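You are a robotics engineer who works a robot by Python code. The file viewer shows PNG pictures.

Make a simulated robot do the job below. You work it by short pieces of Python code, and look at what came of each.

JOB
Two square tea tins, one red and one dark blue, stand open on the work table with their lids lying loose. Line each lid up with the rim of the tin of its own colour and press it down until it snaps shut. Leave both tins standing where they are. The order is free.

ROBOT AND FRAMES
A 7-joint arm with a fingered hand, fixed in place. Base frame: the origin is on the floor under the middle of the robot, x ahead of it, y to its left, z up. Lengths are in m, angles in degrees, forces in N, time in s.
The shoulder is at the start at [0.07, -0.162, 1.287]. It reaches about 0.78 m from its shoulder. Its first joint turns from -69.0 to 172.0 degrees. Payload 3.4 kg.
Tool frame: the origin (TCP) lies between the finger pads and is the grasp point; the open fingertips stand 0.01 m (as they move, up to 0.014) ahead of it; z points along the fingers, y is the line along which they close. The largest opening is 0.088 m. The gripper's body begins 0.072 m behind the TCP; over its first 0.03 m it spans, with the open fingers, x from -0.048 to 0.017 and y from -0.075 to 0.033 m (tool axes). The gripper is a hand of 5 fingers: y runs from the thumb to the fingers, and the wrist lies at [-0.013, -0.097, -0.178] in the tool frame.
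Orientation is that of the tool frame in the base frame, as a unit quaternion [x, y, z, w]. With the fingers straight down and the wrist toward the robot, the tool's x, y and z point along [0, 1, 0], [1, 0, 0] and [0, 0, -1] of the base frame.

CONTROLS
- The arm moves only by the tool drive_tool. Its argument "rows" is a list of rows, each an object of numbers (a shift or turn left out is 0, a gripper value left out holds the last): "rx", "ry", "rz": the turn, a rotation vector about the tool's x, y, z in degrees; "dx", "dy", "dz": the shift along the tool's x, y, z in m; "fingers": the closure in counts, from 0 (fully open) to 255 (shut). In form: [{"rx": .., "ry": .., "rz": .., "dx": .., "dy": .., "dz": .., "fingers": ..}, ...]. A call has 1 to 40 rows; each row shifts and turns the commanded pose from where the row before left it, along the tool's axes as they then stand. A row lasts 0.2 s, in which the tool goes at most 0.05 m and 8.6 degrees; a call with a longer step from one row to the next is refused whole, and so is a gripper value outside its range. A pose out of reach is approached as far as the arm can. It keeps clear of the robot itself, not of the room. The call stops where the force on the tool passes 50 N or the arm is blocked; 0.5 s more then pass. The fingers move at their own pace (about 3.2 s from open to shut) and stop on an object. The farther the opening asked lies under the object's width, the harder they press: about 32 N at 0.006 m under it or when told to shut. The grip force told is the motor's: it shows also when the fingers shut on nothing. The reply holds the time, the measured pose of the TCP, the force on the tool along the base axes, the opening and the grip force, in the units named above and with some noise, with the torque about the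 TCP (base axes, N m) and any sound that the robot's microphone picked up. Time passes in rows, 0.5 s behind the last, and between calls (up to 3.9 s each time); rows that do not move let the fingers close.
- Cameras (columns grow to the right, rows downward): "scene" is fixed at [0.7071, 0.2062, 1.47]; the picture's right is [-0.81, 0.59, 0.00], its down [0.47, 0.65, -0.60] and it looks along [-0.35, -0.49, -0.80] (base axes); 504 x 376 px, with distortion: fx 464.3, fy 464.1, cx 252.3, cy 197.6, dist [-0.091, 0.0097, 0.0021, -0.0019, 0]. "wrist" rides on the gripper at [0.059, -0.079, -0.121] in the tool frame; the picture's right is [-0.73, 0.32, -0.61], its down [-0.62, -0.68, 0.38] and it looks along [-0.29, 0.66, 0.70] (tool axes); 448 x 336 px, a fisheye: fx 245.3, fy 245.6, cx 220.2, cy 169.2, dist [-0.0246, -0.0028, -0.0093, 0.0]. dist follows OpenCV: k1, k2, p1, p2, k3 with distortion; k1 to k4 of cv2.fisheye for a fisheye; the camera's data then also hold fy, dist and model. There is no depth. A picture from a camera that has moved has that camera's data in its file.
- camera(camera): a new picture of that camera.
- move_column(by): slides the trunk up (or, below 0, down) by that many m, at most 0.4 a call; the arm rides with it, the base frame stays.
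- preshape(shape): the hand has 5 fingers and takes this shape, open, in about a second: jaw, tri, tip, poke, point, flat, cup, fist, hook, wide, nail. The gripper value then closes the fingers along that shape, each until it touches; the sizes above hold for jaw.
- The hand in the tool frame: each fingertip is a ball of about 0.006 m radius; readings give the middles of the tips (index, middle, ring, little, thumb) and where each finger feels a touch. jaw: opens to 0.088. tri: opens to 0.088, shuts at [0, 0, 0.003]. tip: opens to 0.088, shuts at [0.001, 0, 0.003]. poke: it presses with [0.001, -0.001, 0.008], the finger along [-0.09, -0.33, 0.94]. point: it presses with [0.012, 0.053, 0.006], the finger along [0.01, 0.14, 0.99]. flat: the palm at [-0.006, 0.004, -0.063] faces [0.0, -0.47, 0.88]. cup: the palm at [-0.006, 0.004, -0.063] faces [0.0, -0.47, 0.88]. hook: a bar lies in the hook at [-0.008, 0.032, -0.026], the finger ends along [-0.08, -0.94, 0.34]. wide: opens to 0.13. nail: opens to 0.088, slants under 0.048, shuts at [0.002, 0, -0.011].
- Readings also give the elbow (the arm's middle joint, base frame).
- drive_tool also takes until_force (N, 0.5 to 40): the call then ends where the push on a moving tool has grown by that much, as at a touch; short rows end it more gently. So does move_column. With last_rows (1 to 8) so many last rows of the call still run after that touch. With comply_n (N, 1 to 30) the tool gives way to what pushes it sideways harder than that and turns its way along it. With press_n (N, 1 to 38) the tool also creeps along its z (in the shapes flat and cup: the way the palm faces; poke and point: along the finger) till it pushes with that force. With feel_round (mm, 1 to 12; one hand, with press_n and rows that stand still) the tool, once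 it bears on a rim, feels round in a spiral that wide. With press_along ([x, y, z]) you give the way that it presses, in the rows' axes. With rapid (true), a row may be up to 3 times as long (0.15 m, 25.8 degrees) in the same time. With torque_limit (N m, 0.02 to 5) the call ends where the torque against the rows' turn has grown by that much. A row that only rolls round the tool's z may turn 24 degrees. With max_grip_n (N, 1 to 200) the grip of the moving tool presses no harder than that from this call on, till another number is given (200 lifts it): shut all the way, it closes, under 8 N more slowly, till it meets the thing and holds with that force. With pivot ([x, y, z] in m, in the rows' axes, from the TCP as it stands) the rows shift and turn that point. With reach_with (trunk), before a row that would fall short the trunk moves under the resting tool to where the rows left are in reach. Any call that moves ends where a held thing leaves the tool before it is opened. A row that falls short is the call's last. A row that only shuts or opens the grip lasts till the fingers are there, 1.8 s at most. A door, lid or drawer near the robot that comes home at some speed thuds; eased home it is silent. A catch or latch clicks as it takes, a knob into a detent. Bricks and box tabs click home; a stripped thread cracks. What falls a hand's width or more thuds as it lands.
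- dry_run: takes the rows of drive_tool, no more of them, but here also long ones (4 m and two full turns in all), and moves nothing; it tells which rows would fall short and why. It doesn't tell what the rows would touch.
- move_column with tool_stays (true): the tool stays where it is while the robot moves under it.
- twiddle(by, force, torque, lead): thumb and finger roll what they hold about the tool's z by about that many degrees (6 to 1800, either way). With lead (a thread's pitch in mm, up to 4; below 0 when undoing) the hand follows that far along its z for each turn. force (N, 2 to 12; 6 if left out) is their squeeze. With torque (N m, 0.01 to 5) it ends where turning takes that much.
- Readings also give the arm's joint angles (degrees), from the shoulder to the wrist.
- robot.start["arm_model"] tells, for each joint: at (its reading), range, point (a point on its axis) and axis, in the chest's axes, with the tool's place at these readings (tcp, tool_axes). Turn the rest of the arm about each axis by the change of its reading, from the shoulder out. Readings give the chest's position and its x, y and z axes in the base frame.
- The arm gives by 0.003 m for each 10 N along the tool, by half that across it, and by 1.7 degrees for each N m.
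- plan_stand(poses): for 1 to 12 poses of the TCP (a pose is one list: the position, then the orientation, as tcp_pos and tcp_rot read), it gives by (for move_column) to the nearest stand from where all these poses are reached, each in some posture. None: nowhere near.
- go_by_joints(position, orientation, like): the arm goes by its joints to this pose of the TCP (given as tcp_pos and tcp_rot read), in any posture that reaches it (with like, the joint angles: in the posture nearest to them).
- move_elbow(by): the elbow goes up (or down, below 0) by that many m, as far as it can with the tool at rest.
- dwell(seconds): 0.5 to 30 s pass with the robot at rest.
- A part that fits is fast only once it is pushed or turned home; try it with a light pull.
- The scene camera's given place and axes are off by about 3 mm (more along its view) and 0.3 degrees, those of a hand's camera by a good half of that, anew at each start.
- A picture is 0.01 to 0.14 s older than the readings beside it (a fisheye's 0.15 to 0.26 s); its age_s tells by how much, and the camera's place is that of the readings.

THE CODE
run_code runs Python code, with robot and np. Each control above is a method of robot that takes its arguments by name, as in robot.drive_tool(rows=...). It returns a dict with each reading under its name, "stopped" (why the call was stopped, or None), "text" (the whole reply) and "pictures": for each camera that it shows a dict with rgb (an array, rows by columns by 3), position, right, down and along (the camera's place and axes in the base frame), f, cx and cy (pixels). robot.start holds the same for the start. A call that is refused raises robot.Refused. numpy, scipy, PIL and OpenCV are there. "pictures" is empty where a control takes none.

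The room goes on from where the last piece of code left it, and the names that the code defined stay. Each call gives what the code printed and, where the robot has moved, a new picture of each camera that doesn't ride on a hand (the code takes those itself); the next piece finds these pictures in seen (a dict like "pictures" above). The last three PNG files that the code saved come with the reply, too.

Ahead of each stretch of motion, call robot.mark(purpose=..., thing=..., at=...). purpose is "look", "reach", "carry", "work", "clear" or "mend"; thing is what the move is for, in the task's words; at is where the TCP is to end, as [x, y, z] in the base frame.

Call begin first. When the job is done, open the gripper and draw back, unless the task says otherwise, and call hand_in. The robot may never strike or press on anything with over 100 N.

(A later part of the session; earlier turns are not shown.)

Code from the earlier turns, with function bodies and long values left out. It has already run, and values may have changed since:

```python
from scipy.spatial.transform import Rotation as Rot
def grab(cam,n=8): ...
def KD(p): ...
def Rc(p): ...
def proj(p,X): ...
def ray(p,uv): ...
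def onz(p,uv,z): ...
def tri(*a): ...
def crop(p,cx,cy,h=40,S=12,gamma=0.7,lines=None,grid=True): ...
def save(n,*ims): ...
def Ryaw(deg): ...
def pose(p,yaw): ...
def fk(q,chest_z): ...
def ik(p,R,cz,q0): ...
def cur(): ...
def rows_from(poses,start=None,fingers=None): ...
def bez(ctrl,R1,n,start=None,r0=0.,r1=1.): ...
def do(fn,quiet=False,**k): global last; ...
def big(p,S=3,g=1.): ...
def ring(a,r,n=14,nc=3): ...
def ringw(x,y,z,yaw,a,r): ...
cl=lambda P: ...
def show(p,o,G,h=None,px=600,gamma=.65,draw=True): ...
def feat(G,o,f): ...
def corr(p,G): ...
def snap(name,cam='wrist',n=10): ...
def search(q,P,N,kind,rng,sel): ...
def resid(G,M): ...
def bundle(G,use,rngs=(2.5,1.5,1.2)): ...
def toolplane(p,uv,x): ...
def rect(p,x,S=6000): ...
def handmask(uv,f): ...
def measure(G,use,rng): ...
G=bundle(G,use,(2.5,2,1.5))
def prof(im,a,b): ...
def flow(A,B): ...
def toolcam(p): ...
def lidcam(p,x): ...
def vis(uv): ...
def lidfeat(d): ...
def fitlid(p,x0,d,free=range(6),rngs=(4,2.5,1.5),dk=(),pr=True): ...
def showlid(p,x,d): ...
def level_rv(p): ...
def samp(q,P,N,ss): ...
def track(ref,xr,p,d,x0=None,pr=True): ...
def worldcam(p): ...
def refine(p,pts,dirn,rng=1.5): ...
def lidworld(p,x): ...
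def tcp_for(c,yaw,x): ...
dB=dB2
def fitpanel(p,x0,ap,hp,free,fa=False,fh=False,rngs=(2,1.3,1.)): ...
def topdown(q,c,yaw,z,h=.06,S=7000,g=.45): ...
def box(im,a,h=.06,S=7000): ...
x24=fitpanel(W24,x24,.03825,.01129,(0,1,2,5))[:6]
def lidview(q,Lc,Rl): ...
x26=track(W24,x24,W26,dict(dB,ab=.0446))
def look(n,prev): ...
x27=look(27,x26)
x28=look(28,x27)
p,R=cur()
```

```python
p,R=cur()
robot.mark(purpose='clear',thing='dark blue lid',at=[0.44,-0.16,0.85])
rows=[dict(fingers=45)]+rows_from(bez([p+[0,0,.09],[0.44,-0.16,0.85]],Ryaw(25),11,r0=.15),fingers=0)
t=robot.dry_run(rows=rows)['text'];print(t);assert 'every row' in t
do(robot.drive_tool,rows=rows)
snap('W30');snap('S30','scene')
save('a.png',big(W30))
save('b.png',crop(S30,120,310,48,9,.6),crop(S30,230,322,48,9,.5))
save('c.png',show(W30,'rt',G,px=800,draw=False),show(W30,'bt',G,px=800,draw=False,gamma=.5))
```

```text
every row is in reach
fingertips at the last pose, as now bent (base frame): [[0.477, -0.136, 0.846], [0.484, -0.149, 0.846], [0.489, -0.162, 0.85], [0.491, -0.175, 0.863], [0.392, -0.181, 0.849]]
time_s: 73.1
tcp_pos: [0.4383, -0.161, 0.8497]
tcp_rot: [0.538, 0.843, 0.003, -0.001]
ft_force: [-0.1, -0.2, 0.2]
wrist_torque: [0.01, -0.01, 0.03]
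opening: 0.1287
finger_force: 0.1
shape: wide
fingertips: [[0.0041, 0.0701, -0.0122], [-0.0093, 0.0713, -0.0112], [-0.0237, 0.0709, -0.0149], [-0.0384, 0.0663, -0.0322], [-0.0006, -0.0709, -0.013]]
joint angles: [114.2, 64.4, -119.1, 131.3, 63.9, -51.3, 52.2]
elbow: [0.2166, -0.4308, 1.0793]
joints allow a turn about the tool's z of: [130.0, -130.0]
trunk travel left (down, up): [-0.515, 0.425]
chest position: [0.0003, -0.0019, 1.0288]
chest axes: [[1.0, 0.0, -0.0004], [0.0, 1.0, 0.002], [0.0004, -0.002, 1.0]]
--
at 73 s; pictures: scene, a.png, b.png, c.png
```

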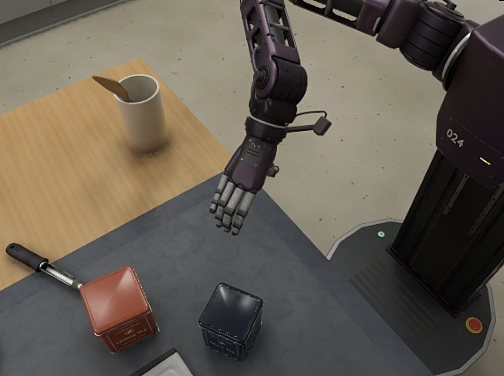

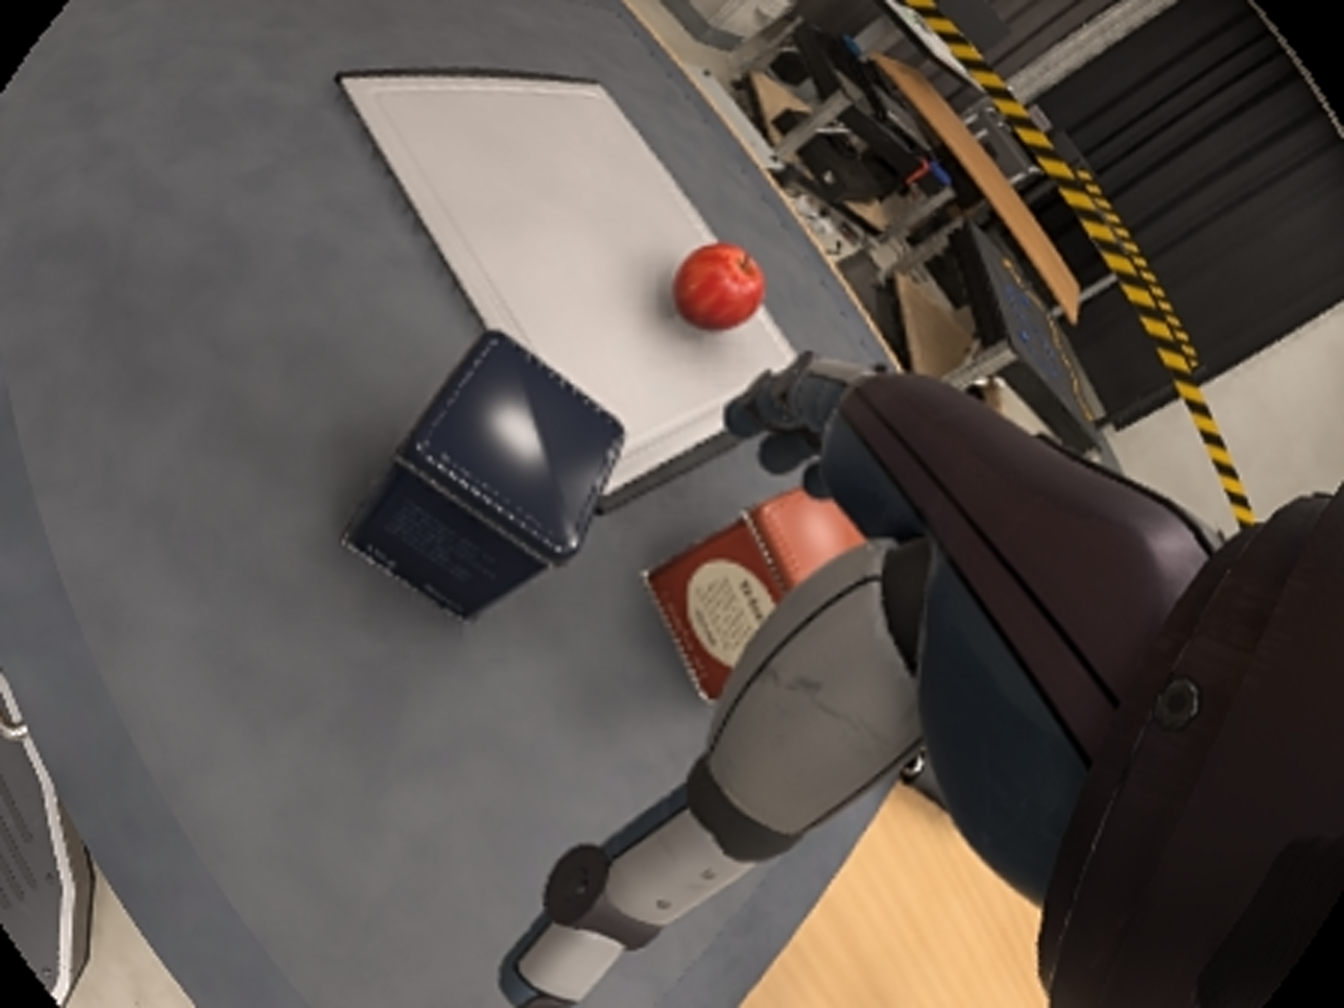

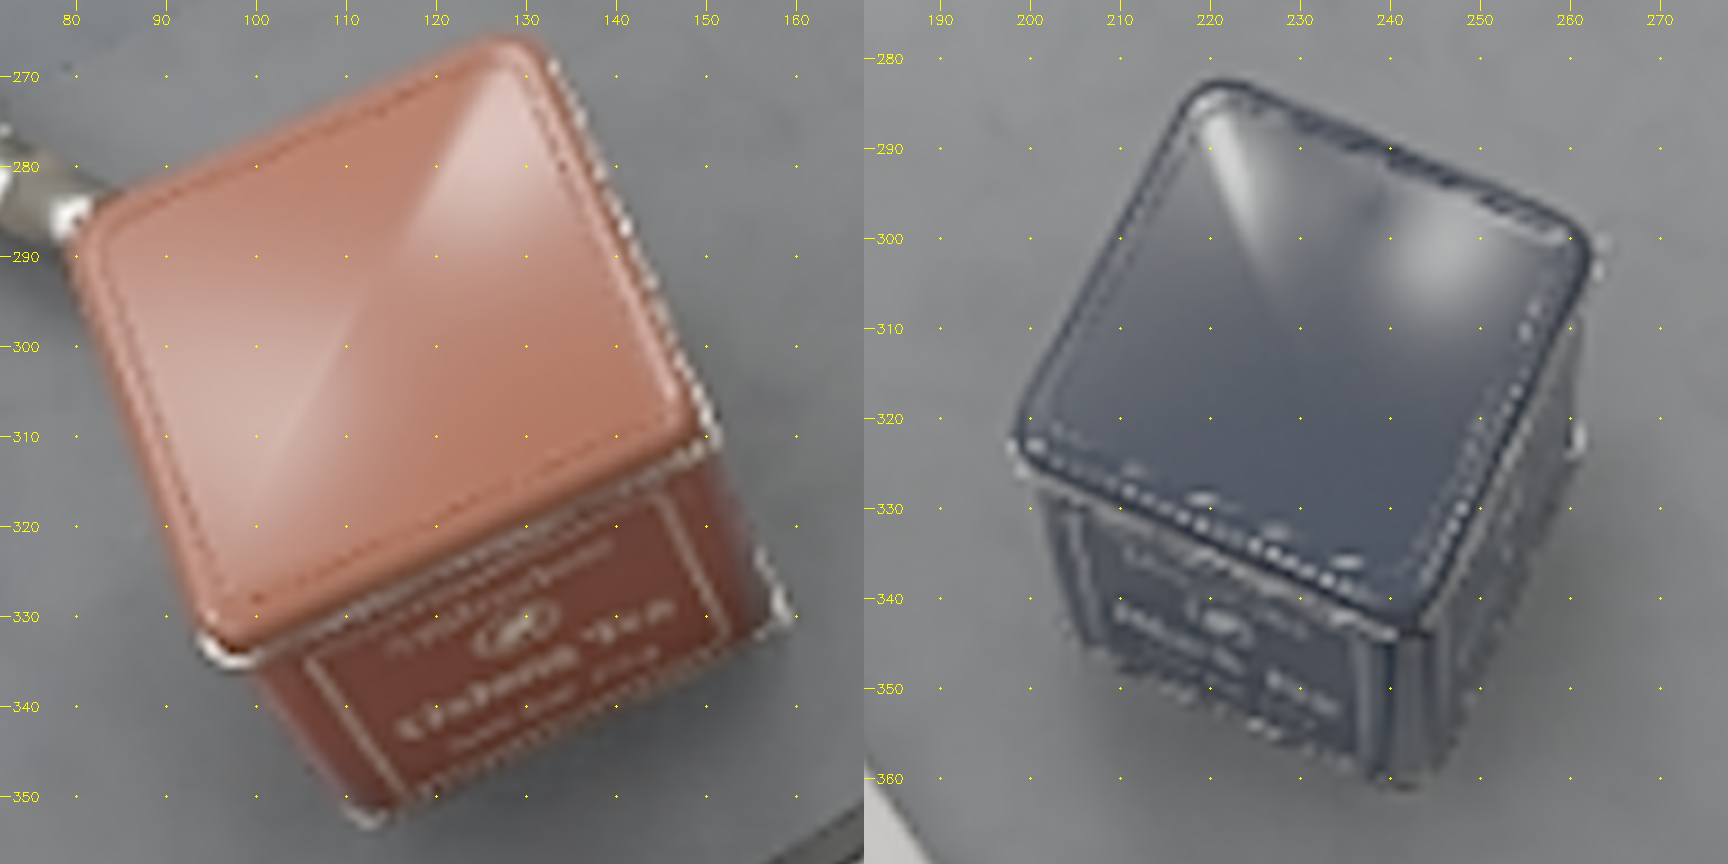

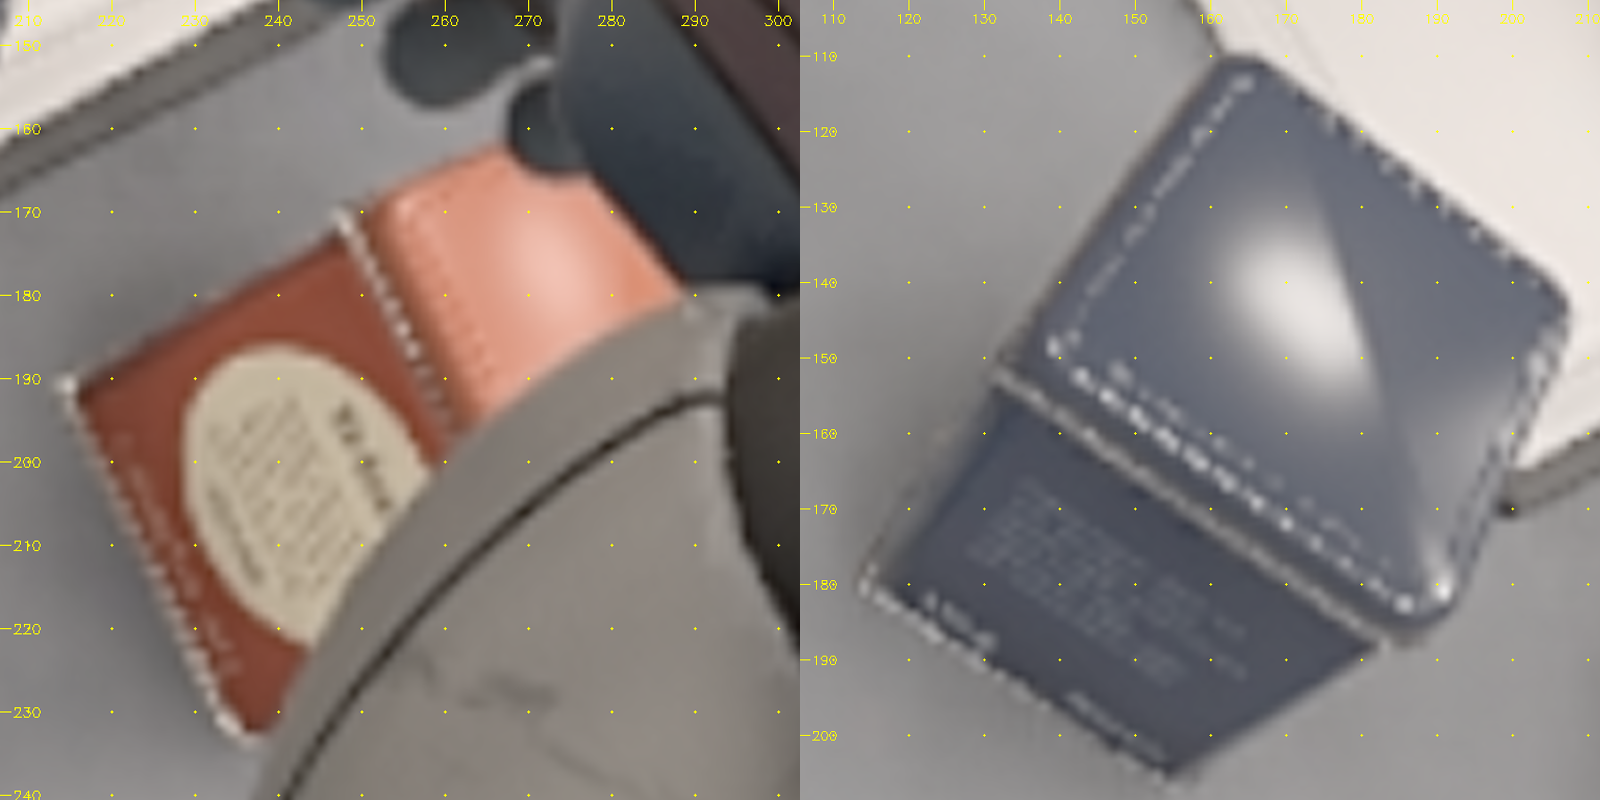

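Request:
hand_in()

```text
Handed in.
```

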